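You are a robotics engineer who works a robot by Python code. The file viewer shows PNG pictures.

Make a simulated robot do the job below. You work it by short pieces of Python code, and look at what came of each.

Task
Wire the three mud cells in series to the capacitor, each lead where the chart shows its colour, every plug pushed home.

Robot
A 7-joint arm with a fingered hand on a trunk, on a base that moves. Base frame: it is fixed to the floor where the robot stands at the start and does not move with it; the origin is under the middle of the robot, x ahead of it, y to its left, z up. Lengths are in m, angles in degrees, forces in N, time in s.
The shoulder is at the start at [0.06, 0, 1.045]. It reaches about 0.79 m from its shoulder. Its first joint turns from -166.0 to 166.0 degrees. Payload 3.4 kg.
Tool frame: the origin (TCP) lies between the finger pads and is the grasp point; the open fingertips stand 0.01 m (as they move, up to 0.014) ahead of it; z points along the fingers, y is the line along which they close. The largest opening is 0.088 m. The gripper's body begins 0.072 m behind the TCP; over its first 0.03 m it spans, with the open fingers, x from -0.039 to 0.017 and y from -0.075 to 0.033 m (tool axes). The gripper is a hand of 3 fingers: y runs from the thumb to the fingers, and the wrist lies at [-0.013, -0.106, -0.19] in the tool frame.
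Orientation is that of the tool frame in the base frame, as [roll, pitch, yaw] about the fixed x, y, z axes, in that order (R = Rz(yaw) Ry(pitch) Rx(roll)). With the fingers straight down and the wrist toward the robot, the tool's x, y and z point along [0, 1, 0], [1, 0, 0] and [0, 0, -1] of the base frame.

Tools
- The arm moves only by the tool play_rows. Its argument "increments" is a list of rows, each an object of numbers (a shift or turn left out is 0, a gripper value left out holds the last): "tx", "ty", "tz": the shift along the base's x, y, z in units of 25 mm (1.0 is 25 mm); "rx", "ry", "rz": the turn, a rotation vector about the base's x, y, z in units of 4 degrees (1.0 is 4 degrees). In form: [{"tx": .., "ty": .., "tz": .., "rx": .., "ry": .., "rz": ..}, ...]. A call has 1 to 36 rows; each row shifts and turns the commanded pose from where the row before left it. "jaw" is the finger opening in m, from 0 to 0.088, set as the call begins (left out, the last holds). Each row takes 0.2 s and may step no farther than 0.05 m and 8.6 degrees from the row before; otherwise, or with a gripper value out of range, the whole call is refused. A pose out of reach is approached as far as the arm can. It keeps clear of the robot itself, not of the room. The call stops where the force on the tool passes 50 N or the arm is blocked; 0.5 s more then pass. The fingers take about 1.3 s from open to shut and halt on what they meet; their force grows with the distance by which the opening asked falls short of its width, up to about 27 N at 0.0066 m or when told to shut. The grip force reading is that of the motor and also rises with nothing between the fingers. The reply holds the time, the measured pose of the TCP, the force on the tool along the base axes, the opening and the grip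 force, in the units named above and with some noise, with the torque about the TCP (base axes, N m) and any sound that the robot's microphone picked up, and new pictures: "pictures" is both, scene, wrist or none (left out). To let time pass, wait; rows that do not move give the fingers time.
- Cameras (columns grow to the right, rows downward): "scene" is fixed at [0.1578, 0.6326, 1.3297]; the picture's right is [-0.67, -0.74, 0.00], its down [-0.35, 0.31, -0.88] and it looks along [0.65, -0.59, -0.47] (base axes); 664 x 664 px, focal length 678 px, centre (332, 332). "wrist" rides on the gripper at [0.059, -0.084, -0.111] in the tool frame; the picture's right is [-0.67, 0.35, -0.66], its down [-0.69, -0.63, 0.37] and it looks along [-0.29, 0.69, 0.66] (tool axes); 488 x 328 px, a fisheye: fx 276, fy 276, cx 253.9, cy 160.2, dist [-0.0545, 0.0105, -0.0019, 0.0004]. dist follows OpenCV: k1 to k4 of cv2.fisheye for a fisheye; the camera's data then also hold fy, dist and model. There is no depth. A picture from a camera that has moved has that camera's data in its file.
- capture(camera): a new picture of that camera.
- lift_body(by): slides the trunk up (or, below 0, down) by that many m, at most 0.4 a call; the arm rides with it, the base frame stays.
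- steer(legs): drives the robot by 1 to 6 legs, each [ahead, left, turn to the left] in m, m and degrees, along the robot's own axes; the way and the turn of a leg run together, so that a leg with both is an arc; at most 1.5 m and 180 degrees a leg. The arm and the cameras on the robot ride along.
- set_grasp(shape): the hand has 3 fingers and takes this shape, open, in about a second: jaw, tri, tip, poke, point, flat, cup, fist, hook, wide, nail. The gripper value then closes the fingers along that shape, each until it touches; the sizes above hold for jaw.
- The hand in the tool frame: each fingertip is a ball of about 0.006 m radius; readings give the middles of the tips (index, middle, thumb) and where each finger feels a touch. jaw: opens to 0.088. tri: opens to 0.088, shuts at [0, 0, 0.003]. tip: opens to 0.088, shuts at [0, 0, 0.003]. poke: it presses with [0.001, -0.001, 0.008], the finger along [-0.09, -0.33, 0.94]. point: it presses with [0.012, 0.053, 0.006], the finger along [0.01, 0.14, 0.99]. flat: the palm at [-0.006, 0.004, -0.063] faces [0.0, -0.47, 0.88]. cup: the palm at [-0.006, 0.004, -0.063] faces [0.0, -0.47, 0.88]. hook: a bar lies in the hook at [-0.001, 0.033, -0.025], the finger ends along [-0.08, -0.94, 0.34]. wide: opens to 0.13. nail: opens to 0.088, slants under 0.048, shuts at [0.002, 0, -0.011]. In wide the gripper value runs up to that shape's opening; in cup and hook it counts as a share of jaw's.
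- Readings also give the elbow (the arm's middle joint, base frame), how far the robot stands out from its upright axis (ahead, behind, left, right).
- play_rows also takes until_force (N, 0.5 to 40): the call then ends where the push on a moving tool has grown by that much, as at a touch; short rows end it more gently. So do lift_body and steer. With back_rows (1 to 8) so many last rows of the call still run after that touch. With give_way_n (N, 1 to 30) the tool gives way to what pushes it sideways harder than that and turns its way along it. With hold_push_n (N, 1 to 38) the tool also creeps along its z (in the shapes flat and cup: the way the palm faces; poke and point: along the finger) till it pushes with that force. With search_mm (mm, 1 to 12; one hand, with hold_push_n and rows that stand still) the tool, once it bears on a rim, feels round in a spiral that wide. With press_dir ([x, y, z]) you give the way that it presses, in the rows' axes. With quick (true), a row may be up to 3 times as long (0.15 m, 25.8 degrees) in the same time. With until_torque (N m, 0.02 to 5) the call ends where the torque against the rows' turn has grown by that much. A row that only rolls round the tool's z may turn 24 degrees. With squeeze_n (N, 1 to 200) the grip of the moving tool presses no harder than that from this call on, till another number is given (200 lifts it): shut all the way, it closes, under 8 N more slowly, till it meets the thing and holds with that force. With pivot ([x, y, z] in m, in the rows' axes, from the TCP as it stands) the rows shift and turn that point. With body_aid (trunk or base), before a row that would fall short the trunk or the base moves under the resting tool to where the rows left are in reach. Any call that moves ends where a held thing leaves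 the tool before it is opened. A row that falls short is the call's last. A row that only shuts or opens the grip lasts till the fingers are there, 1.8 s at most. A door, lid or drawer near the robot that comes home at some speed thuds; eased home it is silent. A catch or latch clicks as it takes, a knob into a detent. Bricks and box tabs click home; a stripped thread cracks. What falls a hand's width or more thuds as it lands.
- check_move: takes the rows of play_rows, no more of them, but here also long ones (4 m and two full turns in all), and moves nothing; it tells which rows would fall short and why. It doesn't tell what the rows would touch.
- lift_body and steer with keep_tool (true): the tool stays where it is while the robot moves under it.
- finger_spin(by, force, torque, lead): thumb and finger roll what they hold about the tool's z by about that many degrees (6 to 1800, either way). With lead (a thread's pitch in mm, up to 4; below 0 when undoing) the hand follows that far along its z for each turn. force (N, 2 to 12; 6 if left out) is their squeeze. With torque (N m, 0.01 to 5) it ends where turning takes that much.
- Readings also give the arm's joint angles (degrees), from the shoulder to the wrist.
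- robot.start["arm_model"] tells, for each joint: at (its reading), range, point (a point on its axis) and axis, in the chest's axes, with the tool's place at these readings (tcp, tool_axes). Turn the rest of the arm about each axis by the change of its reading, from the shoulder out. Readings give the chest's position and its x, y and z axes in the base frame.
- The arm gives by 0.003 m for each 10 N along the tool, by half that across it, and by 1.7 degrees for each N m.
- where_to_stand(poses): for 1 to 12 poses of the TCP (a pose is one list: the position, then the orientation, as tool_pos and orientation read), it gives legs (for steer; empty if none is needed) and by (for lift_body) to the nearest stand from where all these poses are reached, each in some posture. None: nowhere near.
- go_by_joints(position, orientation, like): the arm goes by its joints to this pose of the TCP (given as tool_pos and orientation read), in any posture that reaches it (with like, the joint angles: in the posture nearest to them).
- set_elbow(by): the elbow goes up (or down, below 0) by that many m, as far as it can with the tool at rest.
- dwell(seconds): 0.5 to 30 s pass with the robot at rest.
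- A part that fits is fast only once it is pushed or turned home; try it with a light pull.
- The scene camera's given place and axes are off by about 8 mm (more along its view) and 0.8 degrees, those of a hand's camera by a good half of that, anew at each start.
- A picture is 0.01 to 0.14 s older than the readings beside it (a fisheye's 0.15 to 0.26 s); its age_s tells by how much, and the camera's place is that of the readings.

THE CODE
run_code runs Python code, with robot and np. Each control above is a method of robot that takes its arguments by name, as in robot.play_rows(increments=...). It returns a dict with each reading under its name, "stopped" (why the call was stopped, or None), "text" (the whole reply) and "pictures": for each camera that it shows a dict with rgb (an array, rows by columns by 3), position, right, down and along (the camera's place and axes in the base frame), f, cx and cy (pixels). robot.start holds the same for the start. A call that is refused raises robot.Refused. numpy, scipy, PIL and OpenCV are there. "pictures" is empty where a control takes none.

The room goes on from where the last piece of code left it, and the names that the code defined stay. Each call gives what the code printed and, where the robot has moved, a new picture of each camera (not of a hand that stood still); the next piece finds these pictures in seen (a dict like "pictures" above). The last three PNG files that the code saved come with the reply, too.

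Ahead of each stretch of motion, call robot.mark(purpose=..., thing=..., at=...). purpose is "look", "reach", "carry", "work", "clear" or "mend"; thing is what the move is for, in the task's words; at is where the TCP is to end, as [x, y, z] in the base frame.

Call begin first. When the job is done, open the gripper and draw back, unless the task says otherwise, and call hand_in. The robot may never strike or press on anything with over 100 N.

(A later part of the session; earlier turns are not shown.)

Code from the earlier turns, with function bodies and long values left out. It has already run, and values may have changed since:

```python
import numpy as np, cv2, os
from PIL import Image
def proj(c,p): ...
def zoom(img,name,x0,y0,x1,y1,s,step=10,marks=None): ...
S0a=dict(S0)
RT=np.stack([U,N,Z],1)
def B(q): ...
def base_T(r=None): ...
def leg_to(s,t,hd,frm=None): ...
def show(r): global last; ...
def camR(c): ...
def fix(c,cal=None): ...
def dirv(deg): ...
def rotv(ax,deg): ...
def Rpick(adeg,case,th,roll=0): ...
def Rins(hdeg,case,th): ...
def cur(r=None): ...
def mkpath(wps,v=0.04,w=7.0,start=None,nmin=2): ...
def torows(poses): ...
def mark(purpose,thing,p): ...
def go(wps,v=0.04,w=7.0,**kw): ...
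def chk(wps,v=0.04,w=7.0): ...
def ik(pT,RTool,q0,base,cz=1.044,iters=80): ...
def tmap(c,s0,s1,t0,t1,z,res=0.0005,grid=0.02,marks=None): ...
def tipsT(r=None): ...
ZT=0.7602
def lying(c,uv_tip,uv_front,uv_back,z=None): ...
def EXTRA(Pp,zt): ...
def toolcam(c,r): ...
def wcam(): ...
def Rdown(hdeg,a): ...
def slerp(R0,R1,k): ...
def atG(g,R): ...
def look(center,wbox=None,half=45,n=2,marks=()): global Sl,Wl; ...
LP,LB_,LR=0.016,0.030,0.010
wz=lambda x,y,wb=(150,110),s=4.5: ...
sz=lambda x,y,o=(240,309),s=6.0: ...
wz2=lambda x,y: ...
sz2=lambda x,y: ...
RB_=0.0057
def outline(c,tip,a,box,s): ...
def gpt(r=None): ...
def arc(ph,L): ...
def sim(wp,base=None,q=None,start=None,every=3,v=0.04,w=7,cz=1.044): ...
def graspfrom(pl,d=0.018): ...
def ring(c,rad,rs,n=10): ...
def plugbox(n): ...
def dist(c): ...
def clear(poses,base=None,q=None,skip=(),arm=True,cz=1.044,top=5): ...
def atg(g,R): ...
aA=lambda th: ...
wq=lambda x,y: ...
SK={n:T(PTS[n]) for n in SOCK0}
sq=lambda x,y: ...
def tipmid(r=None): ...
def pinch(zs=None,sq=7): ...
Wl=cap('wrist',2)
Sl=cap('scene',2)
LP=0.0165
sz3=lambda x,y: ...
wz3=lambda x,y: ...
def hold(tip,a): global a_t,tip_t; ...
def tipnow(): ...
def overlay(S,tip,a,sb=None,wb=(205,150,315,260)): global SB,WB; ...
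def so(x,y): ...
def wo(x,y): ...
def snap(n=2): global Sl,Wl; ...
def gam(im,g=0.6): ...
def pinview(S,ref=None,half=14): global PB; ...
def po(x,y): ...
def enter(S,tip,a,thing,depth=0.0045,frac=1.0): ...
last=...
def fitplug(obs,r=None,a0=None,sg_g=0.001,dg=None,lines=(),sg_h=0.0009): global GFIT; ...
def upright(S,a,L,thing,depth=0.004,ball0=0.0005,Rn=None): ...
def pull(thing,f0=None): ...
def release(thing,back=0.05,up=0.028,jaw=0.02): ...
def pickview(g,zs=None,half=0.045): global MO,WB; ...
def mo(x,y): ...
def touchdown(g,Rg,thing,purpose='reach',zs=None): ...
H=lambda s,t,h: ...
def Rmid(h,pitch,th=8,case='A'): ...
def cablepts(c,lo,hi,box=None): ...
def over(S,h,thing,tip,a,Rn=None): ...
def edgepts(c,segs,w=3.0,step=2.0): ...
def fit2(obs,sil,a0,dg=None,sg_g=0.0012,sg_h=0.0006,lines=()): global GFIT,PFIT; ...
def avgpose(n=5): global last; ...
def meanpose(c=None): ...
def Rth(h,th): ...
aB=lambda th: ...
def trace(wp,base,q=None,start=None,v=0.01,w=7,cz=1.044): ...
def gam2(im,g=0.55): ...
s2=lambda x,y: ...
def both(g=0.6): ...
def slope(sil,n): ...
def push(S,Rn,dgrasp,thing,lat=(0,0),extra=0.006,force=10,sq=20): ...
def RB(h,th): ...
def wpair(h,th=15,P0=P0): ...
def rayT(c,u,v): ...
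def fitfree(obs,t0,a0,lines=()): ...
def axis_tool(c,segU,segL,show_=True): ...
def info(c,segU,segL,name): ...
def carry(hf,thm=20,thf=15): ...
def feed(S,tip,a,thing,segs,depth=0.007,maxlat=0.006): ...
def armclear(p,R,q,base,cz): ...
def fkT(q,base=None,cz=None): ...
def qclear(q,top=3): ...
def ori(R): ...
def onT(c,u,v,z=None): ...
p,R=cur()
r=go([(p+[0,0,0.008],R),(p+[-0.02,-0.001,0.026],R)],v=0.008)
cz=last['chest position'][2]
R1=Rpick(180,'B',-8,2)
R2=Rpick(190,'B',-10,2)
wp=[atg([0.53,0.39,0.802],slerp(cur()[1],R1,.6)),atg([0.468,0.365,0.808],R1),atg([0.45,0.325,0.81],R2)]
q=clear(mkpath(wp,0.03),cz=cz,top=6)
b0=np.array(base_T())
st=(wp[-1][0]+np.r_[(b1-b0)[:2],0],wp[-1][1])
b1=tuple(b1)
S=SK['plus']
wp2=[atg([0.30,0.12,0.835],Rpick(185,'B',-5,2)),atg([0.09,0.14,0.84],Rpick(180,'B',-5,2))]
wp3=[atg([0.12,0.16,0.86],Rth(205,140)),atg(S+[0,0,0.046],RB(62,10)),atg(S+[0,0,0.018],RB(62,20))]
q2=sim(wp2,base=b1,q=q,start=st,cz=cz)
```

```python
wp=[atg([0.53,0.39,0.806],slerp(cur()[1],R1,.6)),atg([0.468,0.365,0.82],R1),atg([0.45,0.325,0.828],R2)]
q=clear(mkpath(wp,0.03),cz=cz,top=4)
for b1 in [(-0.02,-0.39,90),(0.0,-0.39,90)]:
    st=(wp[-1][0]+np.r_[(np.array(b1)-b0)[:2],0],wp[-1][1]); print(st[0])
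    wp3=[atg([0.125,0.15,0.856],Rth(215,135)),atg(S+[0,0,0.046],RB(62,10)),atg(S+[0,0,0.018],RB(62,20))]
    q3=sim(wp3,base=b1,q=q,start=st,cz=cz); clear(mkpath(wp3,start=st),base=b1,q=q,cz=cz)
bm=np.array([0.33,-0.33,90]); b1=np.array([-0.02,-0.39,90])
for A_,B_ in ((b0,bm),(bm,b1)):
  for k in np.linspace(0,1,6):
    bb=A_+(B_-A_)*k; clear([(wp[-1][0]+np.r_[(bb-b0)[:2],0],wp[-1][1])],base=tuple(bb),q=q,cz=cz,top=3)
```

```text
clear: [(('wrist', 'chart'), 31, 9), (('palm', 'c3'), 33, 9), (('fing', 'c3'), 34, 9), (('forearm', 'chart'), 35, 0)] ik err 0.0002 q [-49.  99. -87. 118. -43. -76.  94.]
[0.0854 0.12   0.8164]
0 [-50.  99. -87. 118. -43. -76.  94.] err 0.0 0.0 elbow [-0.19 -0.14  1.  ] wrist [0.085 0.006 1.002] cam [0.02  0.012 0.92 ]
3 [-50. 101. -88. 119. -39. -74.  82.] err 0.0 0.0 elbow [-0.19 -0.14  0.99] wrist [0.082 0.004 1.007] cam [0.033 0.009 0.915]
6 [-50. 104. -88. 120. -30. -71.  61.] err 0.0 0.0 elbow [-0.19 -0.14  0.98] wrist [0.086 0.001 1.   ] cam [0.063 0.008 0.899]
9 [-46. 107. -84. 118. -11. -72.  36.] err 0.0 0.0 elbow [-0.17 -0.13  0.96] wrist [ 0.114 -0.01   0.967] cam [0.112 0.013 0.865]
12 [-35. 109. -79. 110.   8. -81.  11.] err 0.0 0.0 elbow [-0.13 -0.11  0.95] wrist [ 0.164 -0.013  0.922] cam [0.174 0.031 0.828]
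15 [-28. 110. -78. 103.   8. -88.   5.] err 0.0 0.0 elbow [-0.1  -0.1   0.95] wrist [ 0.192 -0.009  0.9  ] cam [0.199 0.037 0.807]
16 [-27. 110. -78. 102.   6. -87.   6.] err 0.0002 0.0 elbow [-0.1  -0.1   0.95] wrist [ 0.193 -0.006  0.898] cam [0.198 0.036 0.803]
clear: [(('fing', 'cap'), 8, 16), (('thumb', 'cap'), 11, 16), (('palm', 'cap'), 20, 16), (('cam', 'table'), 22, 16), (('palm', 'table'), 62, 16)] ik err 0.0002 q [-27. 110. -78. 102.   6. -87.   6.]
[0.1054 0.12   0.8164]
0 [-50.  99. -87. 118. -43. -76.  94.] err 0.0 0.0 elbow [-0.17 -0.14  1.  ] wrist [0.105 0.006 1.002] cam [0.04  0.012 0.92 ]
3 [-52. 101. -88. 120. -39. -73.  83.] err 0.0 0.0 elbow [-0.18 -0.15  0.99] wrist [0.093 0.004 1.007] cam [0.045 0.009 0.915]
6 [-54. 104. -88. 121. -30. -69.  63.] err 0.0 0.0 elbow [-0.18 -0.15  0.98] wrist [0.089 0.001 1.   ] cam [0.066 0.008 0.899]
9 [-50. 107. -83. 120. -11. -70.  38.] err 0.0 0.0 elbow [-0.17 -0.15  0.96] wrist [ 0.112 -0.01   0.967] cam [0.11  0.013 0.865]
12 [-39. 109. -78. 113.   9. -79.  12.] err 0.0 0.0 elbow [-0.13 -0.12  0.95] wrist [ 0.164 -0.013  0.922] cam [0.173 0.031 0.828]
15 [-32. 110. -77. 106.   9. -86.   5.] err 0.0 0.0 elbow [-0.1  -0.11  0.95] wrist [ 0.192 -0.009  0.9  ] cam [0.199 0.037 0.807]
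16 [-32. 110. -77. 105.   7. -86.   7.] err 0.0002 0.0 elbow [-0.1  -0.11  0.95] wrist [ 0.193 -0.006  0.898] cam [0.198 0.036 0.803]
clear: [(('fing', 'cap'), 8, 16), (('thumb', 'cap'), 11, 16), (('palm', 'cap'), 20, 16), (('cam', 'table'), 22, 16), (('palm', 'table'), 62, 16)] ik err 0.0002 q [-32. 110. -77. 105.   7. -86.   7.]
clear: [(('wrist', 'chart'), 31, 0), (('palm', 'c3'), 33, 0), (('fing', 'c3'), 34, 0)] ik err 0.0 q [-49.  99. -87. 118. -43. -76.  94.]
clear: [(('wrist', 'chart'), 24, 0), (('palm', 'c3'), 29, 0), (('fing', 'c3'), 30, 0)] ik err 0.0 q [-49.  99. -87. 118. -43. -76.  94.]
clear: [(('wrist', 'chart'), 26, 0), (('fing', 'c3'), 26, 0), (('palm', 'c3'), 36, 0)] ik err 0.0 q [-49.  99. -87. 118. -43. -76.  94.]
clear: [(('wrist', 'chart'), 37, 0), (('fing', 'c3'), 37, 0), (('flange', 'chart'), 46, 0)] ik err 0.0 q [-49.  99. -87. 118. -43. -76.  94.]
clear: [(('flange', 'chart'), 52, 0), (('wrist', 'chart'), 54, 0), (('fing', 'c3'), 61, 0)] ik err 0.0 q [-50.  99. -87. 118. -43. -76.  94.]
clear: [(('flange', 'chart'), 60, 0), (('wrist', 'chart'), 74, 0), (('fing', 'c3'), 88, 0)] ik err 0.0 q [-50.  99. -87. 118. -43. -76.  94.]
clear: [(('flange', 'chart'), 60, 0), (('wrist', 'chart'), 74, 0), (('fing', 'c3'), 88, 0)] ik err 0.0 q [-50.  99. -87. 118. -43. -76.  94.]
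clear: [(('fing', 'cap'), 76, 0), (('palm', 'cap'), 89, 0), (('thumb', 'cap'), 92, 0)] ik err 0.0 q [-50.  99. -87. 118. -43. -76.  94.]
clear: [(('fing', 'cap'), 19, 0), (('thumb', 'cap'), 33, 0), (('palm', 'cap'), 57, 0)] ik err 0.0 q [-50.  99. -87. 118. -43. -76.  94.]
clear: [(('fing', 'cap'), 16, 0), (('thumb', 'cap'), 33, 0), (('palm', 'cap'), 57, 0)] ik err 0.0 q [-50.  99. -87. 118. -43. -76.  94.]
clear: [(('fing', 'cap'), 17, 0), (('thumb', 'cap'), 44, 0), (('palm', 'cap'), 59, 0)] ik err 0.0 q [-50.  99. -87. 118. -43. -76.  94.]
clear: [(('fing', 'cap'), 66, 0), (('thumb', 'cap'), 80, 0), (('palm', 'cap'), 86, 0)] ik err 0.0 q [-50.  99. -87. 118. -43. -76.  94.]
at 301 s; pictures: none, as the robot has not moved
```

```python
mark('carry','red plug to the capacitor plus socket',np.array([0.435,0.175,0.82]))
r=go(wp,v=0.028,w=5); print(qclear(r['joint angles']))
if 0.004<r['width']<0.009:
    r=robot.steer(legs=[leg_to(0.33,-0.33,90)],until_force=3); show(r); print(r['fingertips'],r.get('touch'))
```

```text
t 303.2 stopped None | TCP(table) [0.4527 0.3275 0.8174] ori [177.7, 10.2, 167.6] F [0.2366 0.7443 0.1   ] w 0.0069 grip 9.3
   q [-48.6, 100.5, -87.9, 118.4, -42.2, -77.7, 94.2] base [ 0.349 -0.182 90.269] chest z 1.0393
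   rows 10 err mm [ 1.4  0.5 -1. ] deg 0.38
(array([0.458, 0.328, 0.817]), [(('wrist', 'chart'), 28), (('palm', 'c3'), 37), (('fing', 'c3'), 38)])
t 306.8 stopped None | TCP(table) [0.4372 0.1805 0.8177] ori [177.8, 10.2, 167.3] F [-0.8198  0.4218  0.5   ] w 0.0069 grip 9.3
   q [-48.6, 100.4, -87.9, 118.4, -42.3, -77.7, 94.3] base [ 0.327 -0.329 90.469] chest z 1.0385
[[0.0025, 0.0083, -0.0115], [-0.0071, -0.0017, -0.0486], [0.0024, -0.0119, -0.013]] [[0.0032, 0.0043, -0.0112], None, [0.0015, -0.007, -0.0119]]
at 307 s; pictures: scene, wrist
```

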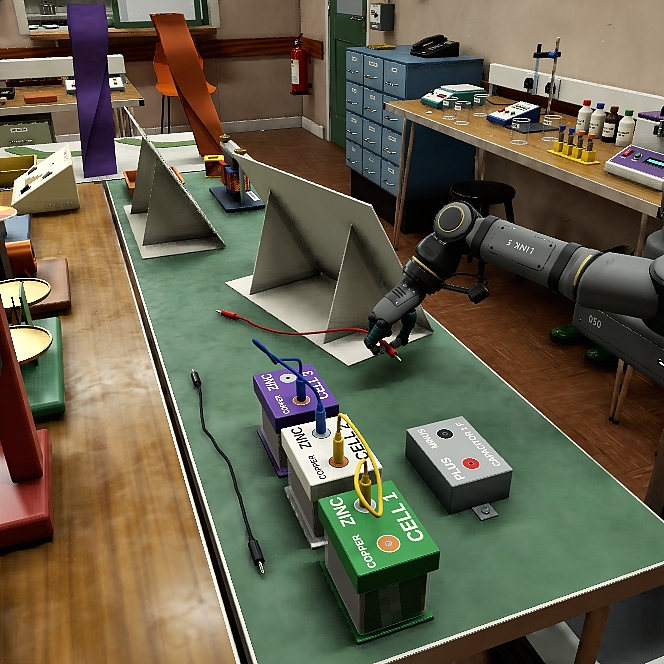

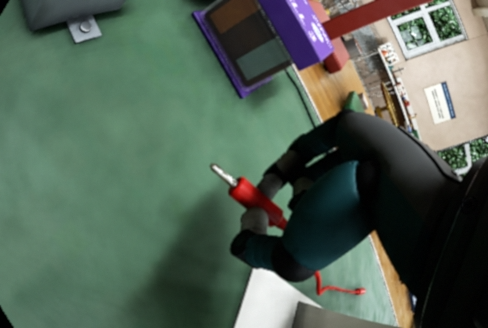

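```python
mark('carry','red plug to the capacitor plus socket',np.array([0.09,0.12,0.82]))
r=robot.steer(legs=[leg_to(-0.02,-0.39,90)],until_force=3); show(r); print(r['fingertips'],r.get('touch'))
snap(2); Image.fromarray(tmap(Sl,0,0.7,0,0.5,ZT+0.005,0.0006,0.05,[])).save('a.png')
```

```text
t 314.6 stopped None | TCP(table) [0.0936 0.121  0.8161] ori [177.7, 10.1, 166.6] F [0.8541 0.0241 0.3   ] w 0.0068 grip 9.0
   q [-48.6, 100.4, -87.9, 118.4, -42.3, -77.7, 94.3] base [-0.025 -0.387 89.669] chest z 1.0376
[[0.0025, 0.0083, -0.0115], [-0.0071, -0.0017, -0.0486], [0.0024, -0.0119, -0.013]] [[0.003, 0.0032, -0.0112], None, [0.0021, -0.0072, -0.0118]]
at 315 s; pictures: scene, wrist, a.png
```

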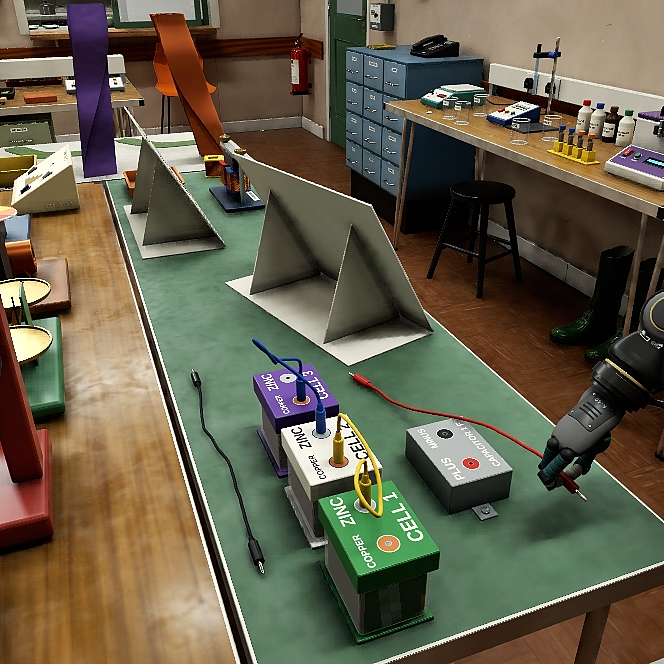

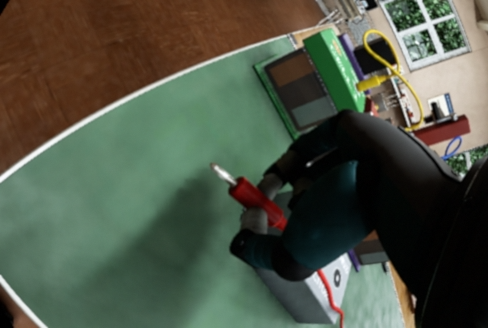

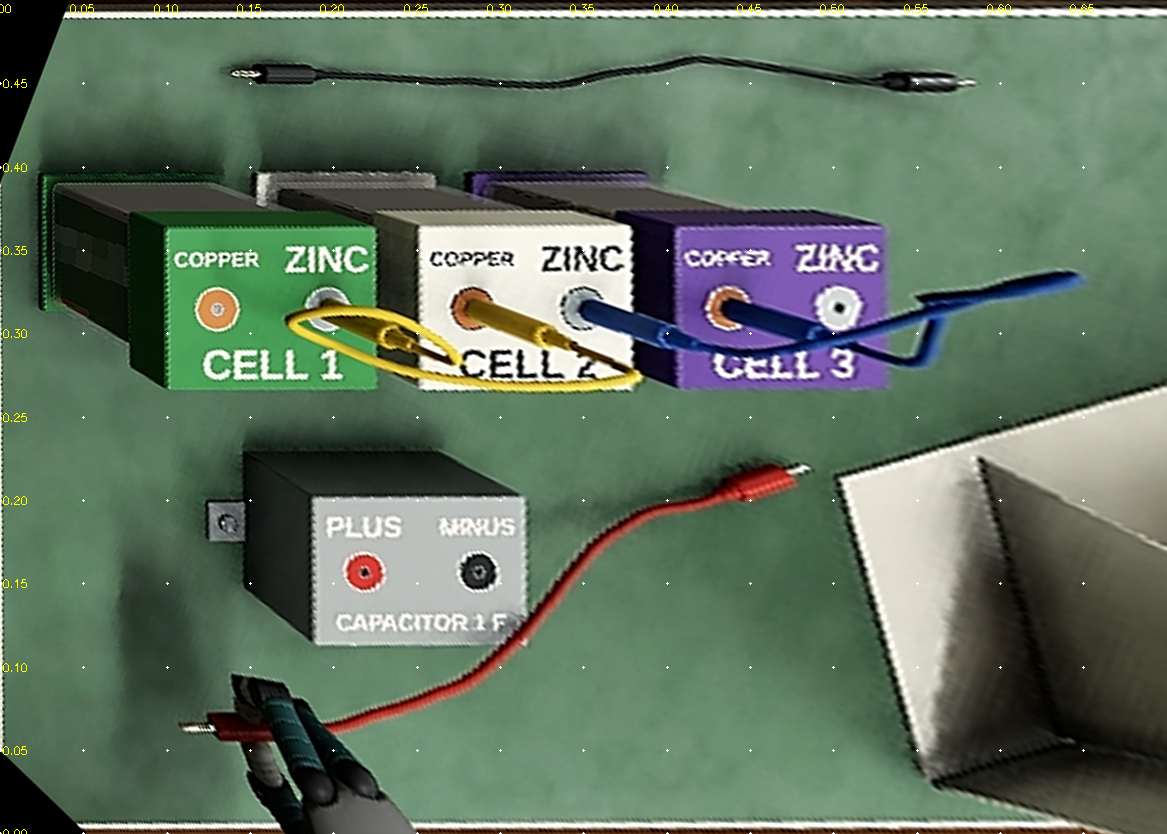

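```python
S=SK['plus']; gt=tipmid(); cz=last['chest position'][2]
wp3=[atg([0.125,0.15,0.856],Rth(215,135)),atg(S+[0.0,0.002,0.046],RB(62,10))]
clear(mkpath(wp3,0.025,6),cz=cz); c_=chk(wp3,0.025,6)
if 'every row' in c_['text']:
    mark('carry','red plug to the capacitor plus socket',wp3[-1][0])
    r=go(wp3,v=0.025,w=6); print(r['fingertips'],r.get('touch'))
snap(2); u,v=proj(fix(Sl),B(S)); SB=(int(u)-30,int(v)-48,int(u)+30,int(v)+12); WB=(175,130,295,250); both(); print(SB,u,v)
```

```text
clear: [(('cam', 'table'), 29, 17), (('fing', 'cap'), 36, 17), (('thumb', 'cap'), 39, 17), (('palm', 'cap'), 39, 17), (('flange', 'cap'), 75, 17)] ik err 0.0001 q [-29. 110. -78. 105.  15. -89.   0.]
17 every row is in reach
fingertips at the last pose, as now bent (base frame): [[0.528, 0.072, 0.852], [0.507, 0.041, 0.868], [0.54, 0.056, 0.853]]
t 318.4 stopped None | TCP(table) [0.1815 0.201  0.8532] ori [-180.0, 80.1, -140.1] F [-0.6105 -0.3567 -0.4   ] w 0.0069 grip 8.8
   q [-27.2, 102.6, -73.6, 104.9, 8.8, -89.6, -6.1] base [-0.025 -0.387 89.669] chest z 1.0394
   rows 17 err mm [-0.2 -1.5 -1.5] deg 0.12
[[0.0025, 0.0083, -0.0115], [-0.0071, -0.0017, -0.0486], [0.0019, -0.0113, -0.0119]] [[0.0032, 0.0048, -0.0109], None, [0.0014, -0.0072, -0.0117]]
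(440, 414, 500, 474) 470.5811110416138 462.9655136419204
at 319 s; pictures: scene, wrist, a.png
```

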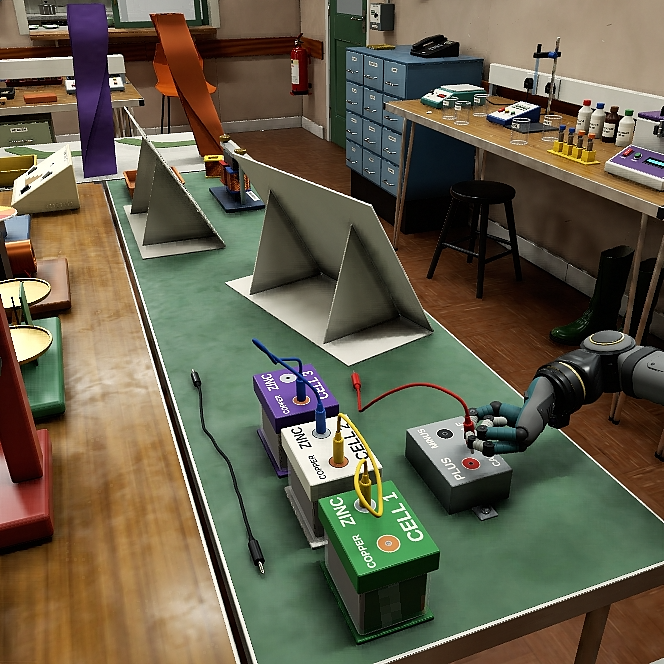

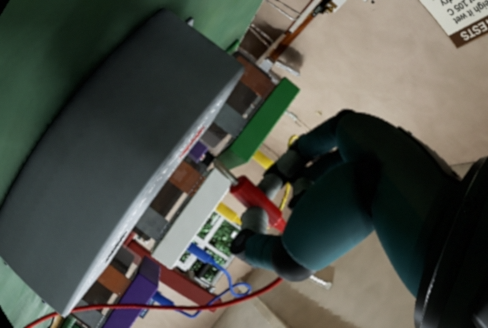

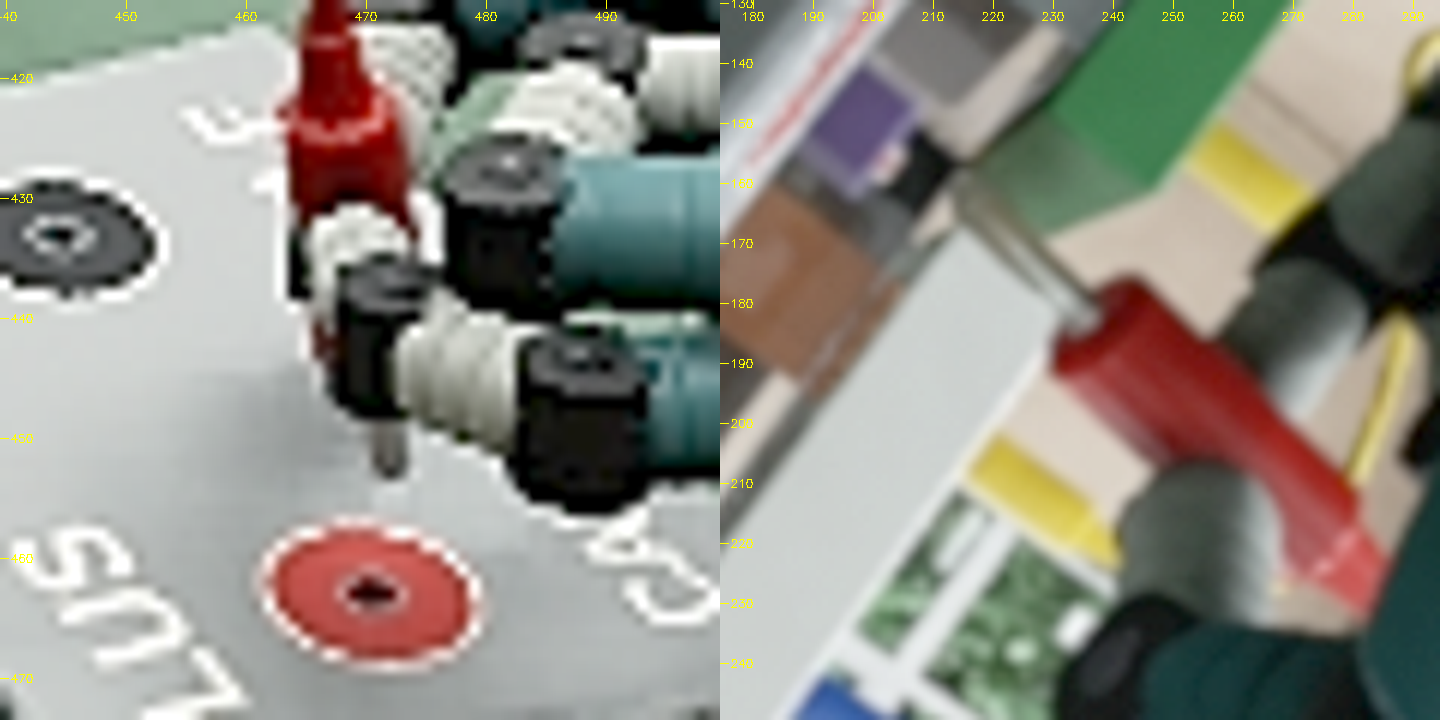

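```python
obs=[(Sl,0.002,*so(389,458),0.35),(Sl,LP+LB_,*so(333,108),0.6),(Wl,0.002,*wo(970,190),0.7),(Wl,LP,*wo(1098,326),0.8),(Wl,LP+LB_,*wo(1335,550),1.2)]
segs=[(wo(1160,305),wo(1345,480),RB_),(wo(1070,388),wo(1150,460),RB_)]
sil=edgepts(Wl,segs)
tip,a=fit2(obs,sil,a0=np.array([0.0,0.0,-1.]),sg_g=0.002); print('ball-S',((tip-a*0.002-S)*1e3).round(1))
print('wrist socket',proj(fix(Wl),B(S)),wo(810,95))
p,R=cur(); d=S+[0,0,0.0022]-(tip-a*0.002); clear([(p+d+a*0.007,R)])
r=feed(S,tip,a,'red plug into the capacitor plus socket',segs,depth=0.006)
```

```text
tip [0.1759 0.1855 0.82  ] +- [0.6 0.6 0.5] axis [-0.0807 -0.1747 -0.9813] tilt 11.1 tool axis [ 0.9997 -0.0113 -0.0204] grasp 0.0344 dh [1.4 0.7 1.  0. ] 
res [ 0.5  2.1  1.4 -0.9  0.9  3.1 -0.5 -0.7 -1.7 -1.3  0.1 -0.2  0.   0.   2.4  1.2  1.7  0.  -0.7 -0.8 -0.7 -0.6 -0.7 -0.4  0.9  0.8  1.   0.8  0.7  0.3  0.2
 -0.2 -0.2 -0.2 -0.2 -0.1 -0.1  0.  -0.4  0.3 -0.8 -0.2 -0.1  0.1  0.3  0.3  0.2  0.3 -0. ]
ball-S [-0.9  0.2 16.6]
wrist socket [189.1048 147.2818] (189.5, 145.33333333333334)
clear: [(('cam', 'table'), 9, 0), (('fing', 'cap'), 16, 0), (('thumb', 'cap'), 19, 0), (('palm', 'cap'), 20, 0), (('palm', 'table'), 62, 0)] ik err 0.0 q [-25. 104. -70. 102.  10. -89. -10.]
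edge slope 44.56955431568832 44.597765615487106
t 320.4 stopped stopped in row 7: the force on the tool changed by as much as was asked; the commanded pose now lies on the row's line, as far along as the tool got | TCP(table) [0.181  0.1988 0.8379] ori [179.4, 80.0, -140.7] F [-0.8198  0.4218  2.5   ] w 0.0071 grip 9.3
   q [-26.5, 103.5, -71.9, 103.7, 9.9, -89.6, -7.7] base [-0.025 -0.387 89.669] chest z 1.0393
[-0.2325  1.9304 32.3911]
at 320 s; pictures: scene, wrist, a.png
```

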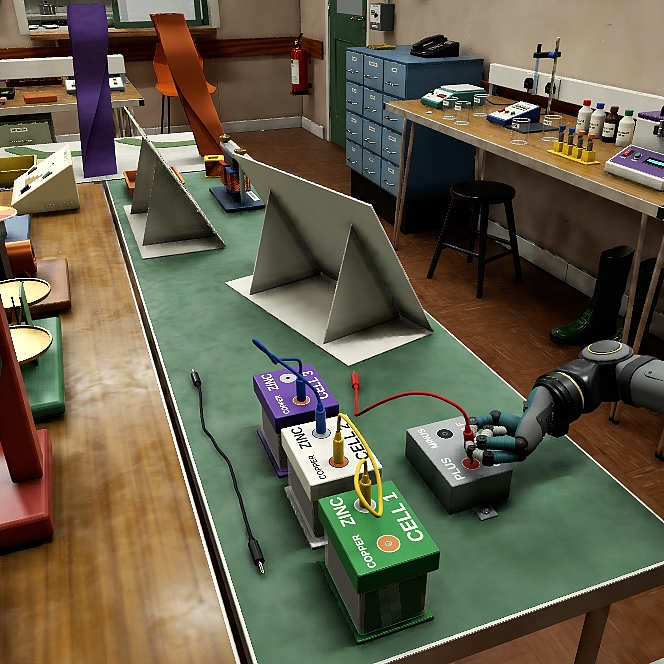

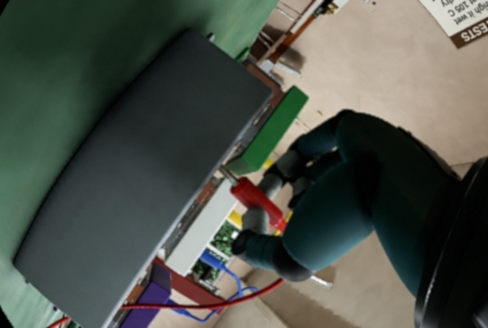

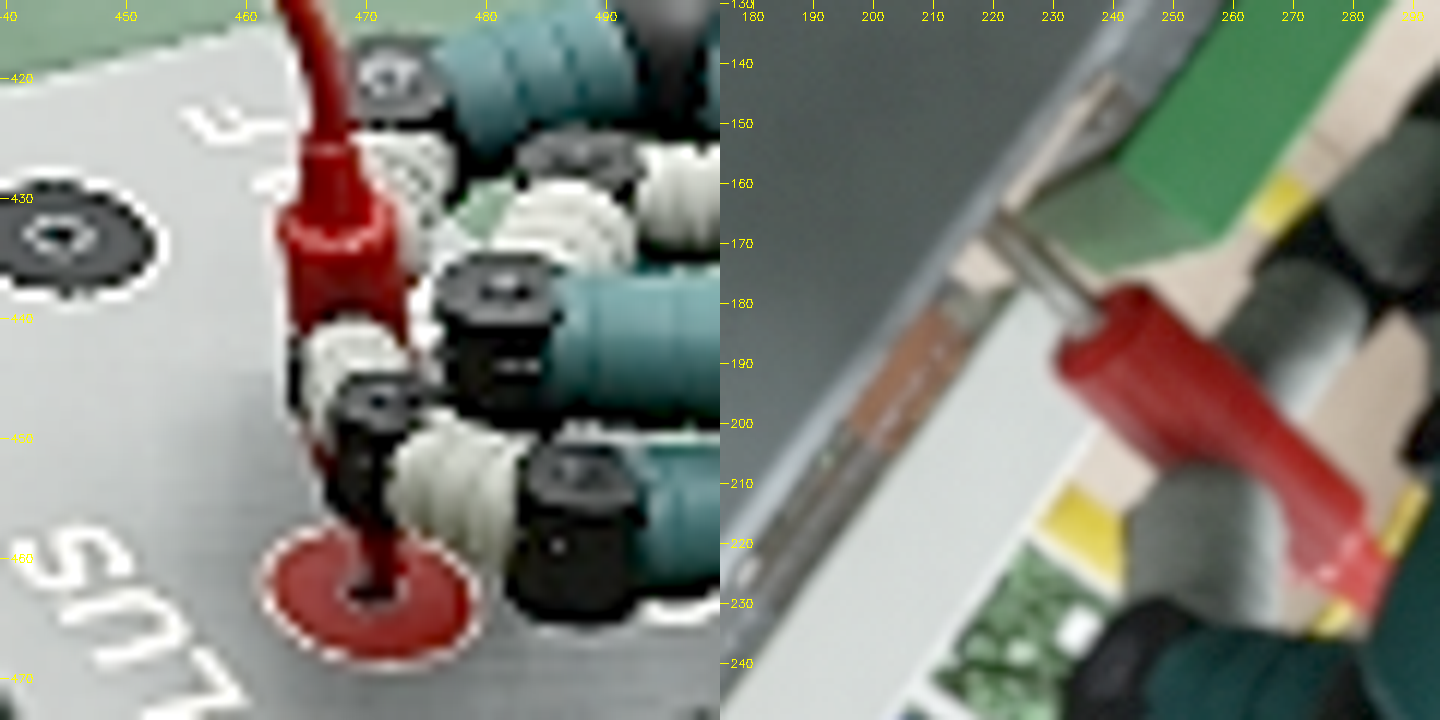

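```python
snap(6); u,v=proj(fix(Sl),B(S)); sb=(int(u)-9,int(v)-11,int(u)+11,int(v)+7)
def raw(c,sb,s,g=0.6): return zoom(gam2(c['rgb'],g),None,*sb,s,2)
Image.fromarray(np.hstack([raw(Sl,sb,36),raw(S0a,sb,36)])).save('b.png'); print(sb)
c=fix(Sl); print([ (proj(c,B(S+d_))-[u,v]).round(2) for d_ in ([.001,0,0],[0,.001,0],[0,0,.001])])
r=robot.dwell(seconds=0.5); print(RT.T@r['mean force'])
```

```text
(461, 451, 481, 469)
[array([-0.43, -0.5 ]), array([-0.73,  0.19]), array([ 0.08, -0.66])]
[-0.4758  1.2207  2.67  ]
at 321 s; pictures: scene, wrist, b.png
```

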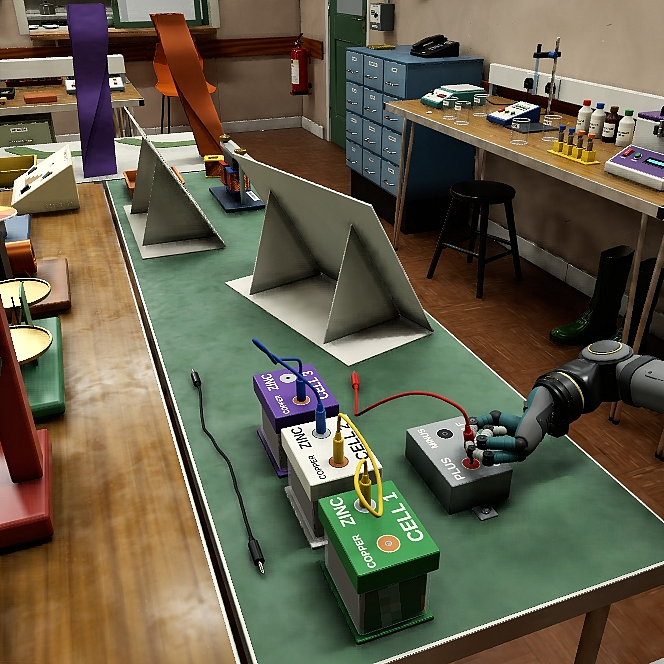

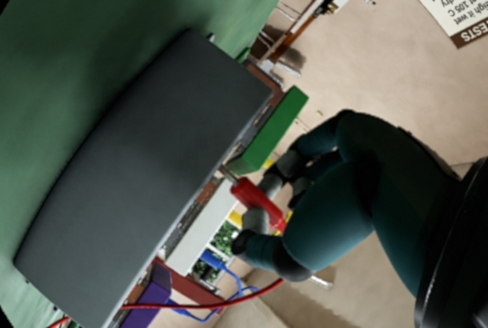

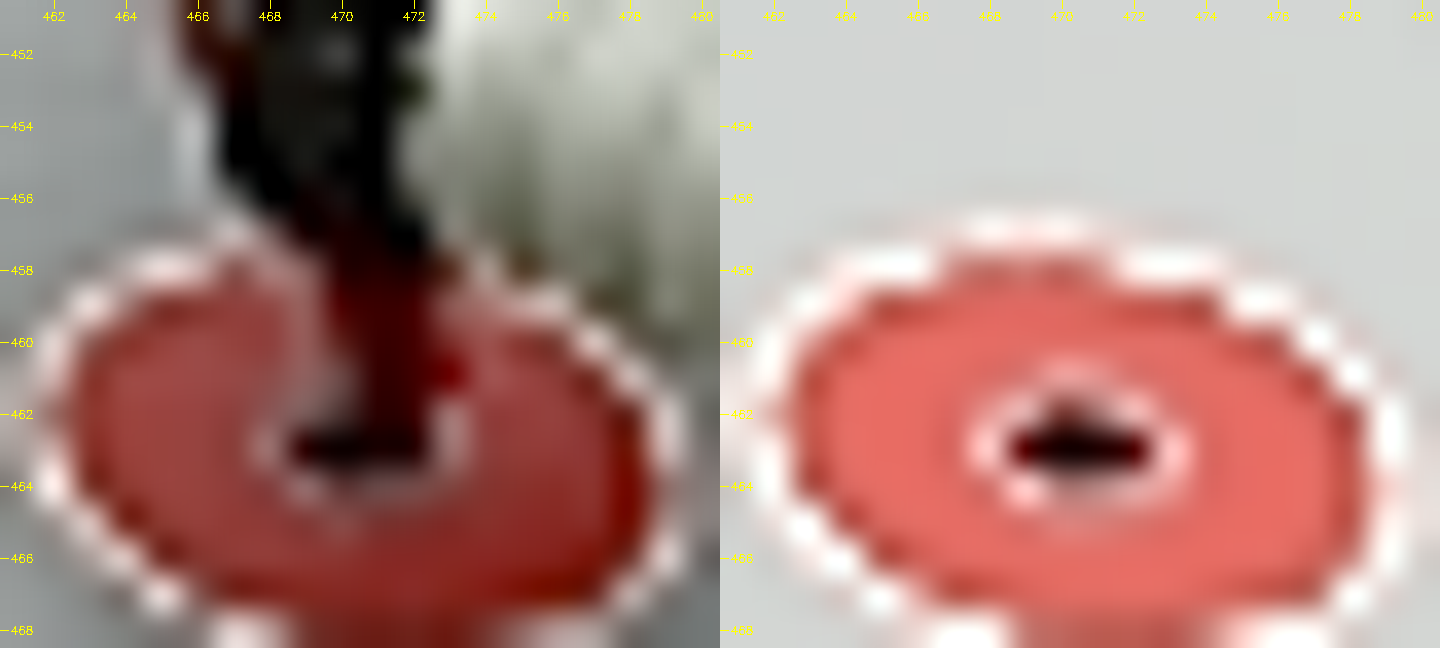

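```python
p,R=cur(); d=np.array([-0.0007,0.0015,0]); up=np.array([0,0,0.0025])
mark('work','red plug into the capacitor plus socket',p+d+a*0.005)
r=robot.play_rows(increments=torows([(p,R),(p+up+d*0.4,R),(p+up+d,R),(p+d+up*0.4,R),(p+d+a*0.001,R),(p+d+a*0.003,R),(p+d+a*0.005,R),(p+d+a*0.005,R)]),until_force=5); show(r); print((gpt()-S)*1e3)
snap(2); both()
```

```text
t 322.6 stopped None | TCP(table) [0.1814 0.2004 0.8362] ori [178.7, 80.3, -141.3] F [-0.6758  1.1284  3.9   ] w 0.0071 grip 9.1
   q [-25.2, 101.0, -69.5, 102.8, 7.9, -89.6, -11.0] base [-0.025 -0.387 89.669] chest z 1.041
[ 0.183   3.5986 30.6254]
at 323 s; pictures: scene, wrist, a.png
```

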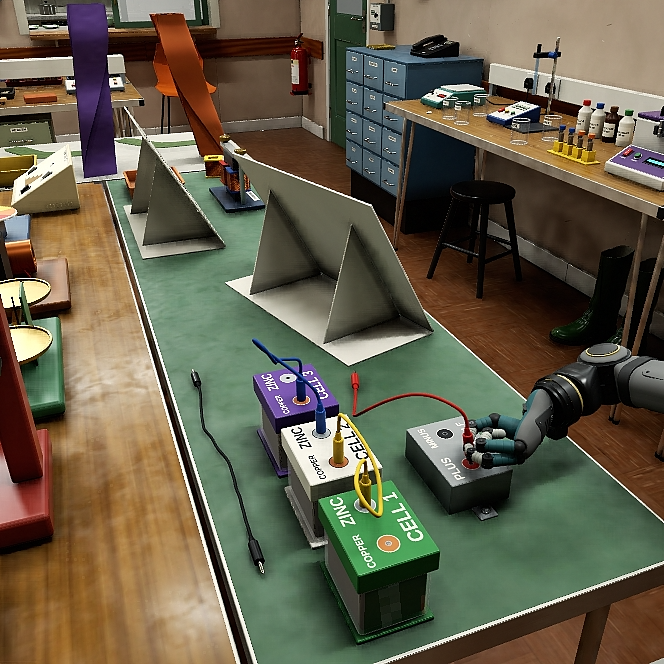

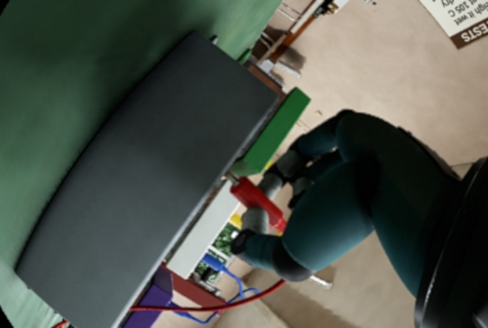

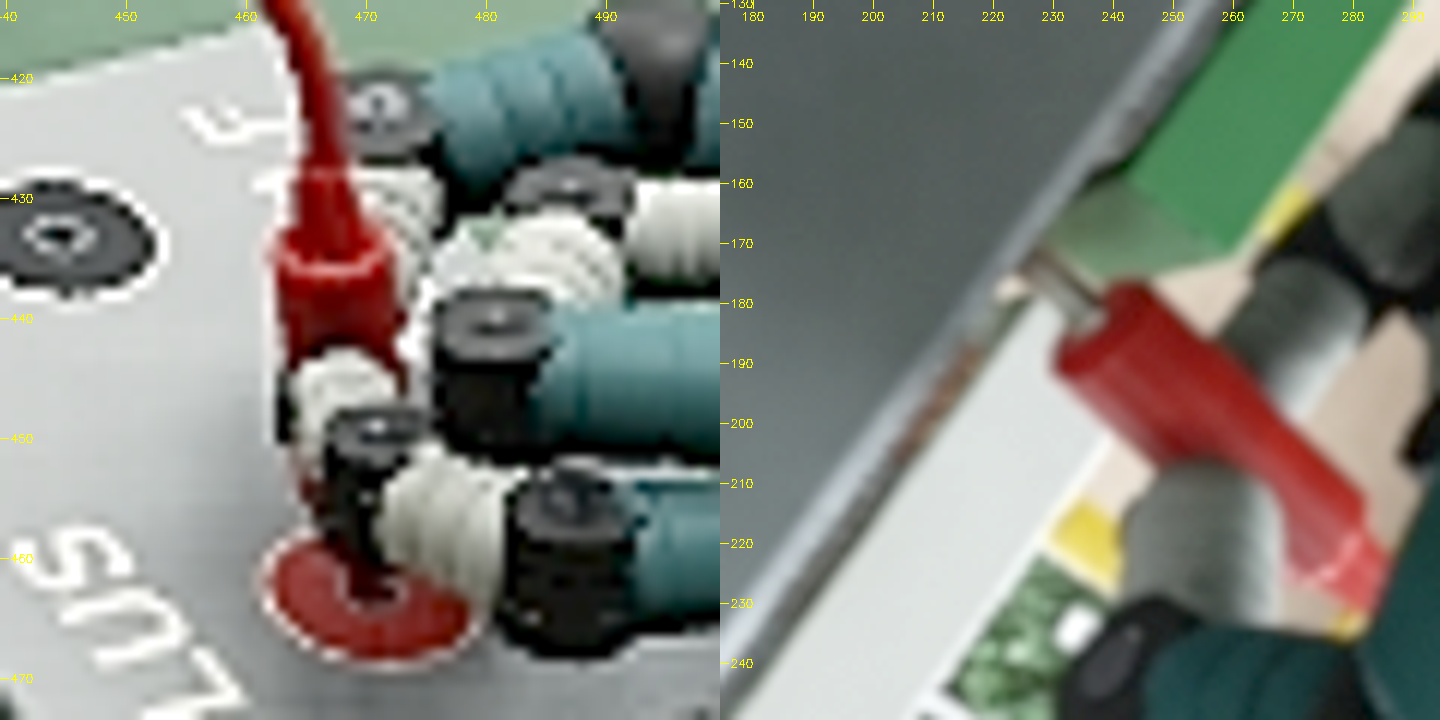

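```python
gt=tipmid(); Rn=RB(62,22); clear([atg(S+[0,0,0.013],Rn)])
r=push(S,Rn,0.018,'red plug home in the capacitor plus socket',lat=(-0.0022,-0.0050),force=11,sq=17,extra=0.007)
snap(2); both()
```

```text
clear: [(('fing', 'cap'), 3, 0), (('thumb', 'cap'), 6, 0), (('palm', 'cap'), 17, 0), (('cam', 'table'), 21, 0), (('palm', 'table'), 59, 0)] ik err 0.0001 q [-24. 101. -72. 102.  -3. -88.  -1.]
t 324.5 stopped None | TCP(table) [0.1782 0.1957 0.8175] ori [-179.2, 67.8, -139.7] F [-0.4975  2.2809 12.7   ] w 0.0064 grip 17.0
   q [-25.3, 99.4, -72.2, 103.1, -4.1, -87.7, -1.3] base [-0.025 -0.387 89.669] chest z 1.0411
  g-S [-3.8 -0.6 16. ] [[0.0025, 0.0083, -0.0115], [-0.0071, -0.0017, -0.0486], [-0.0008, -0.0097, -0.0132]] [[0.0022, 0.0052, -0.0113], None, [-0.0004, -0.0064, -0.0127]] ['heard: snap']
at 325 s; pictures: scene, wrist, a.png
```

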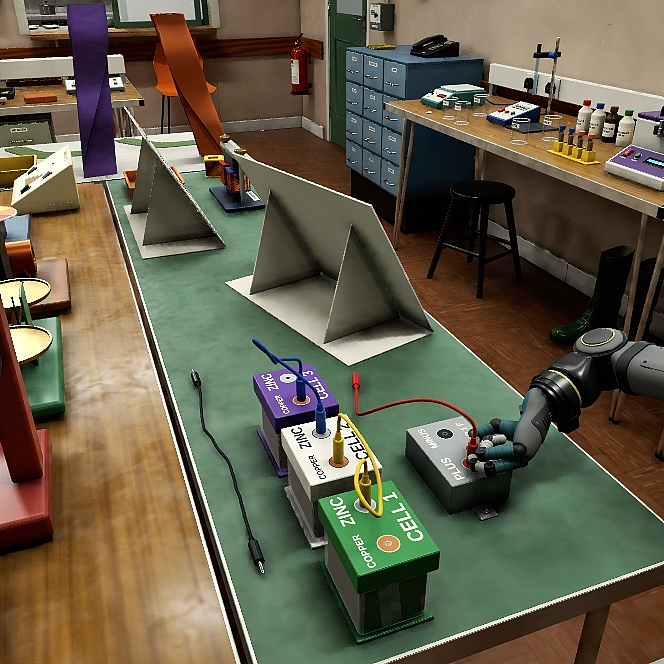

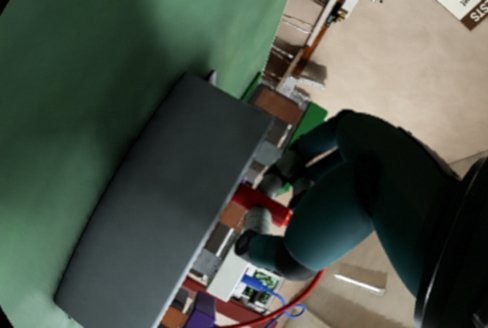

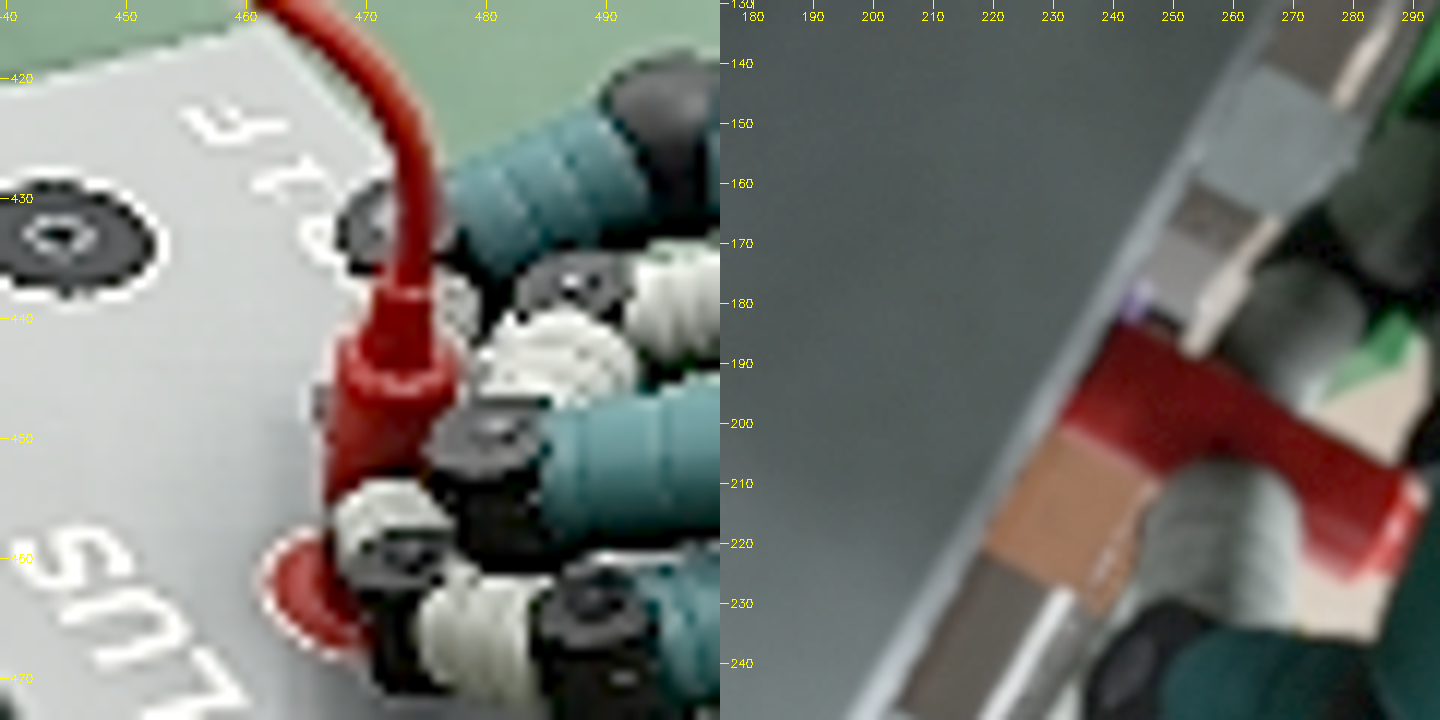

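```python
r=pull('red plug in the capacitor plus socket'); print((gpt()-S)*1e3); plugbox('plus')
snap(3); Image.fromarray(tmap(Sl,0.34,0.56,0.1,0.32,ZT+0.0057,0.00025,0.02,[])).save('a.png')
```

```text
t 325.8 stopped None | TCP(table) [0.1791 0.1969 0.819 ] ori [-178.9, 67.8, -139.3] F [-1.938  1.046 -4.2  ] w 0.0064 grip 16.8
   q [-25.4, 98.9, -72.6, 103.6, -4.7, -87.9, -1.1] base [-0.025 -0.387 89.669] chest z 1.0406
  pull mean F [-0.7434  1.5328 -2.82  ] []
[-2.0769 -0.1644 16.1293]
at 326 s; pictures: scene, wrist, a.png
```

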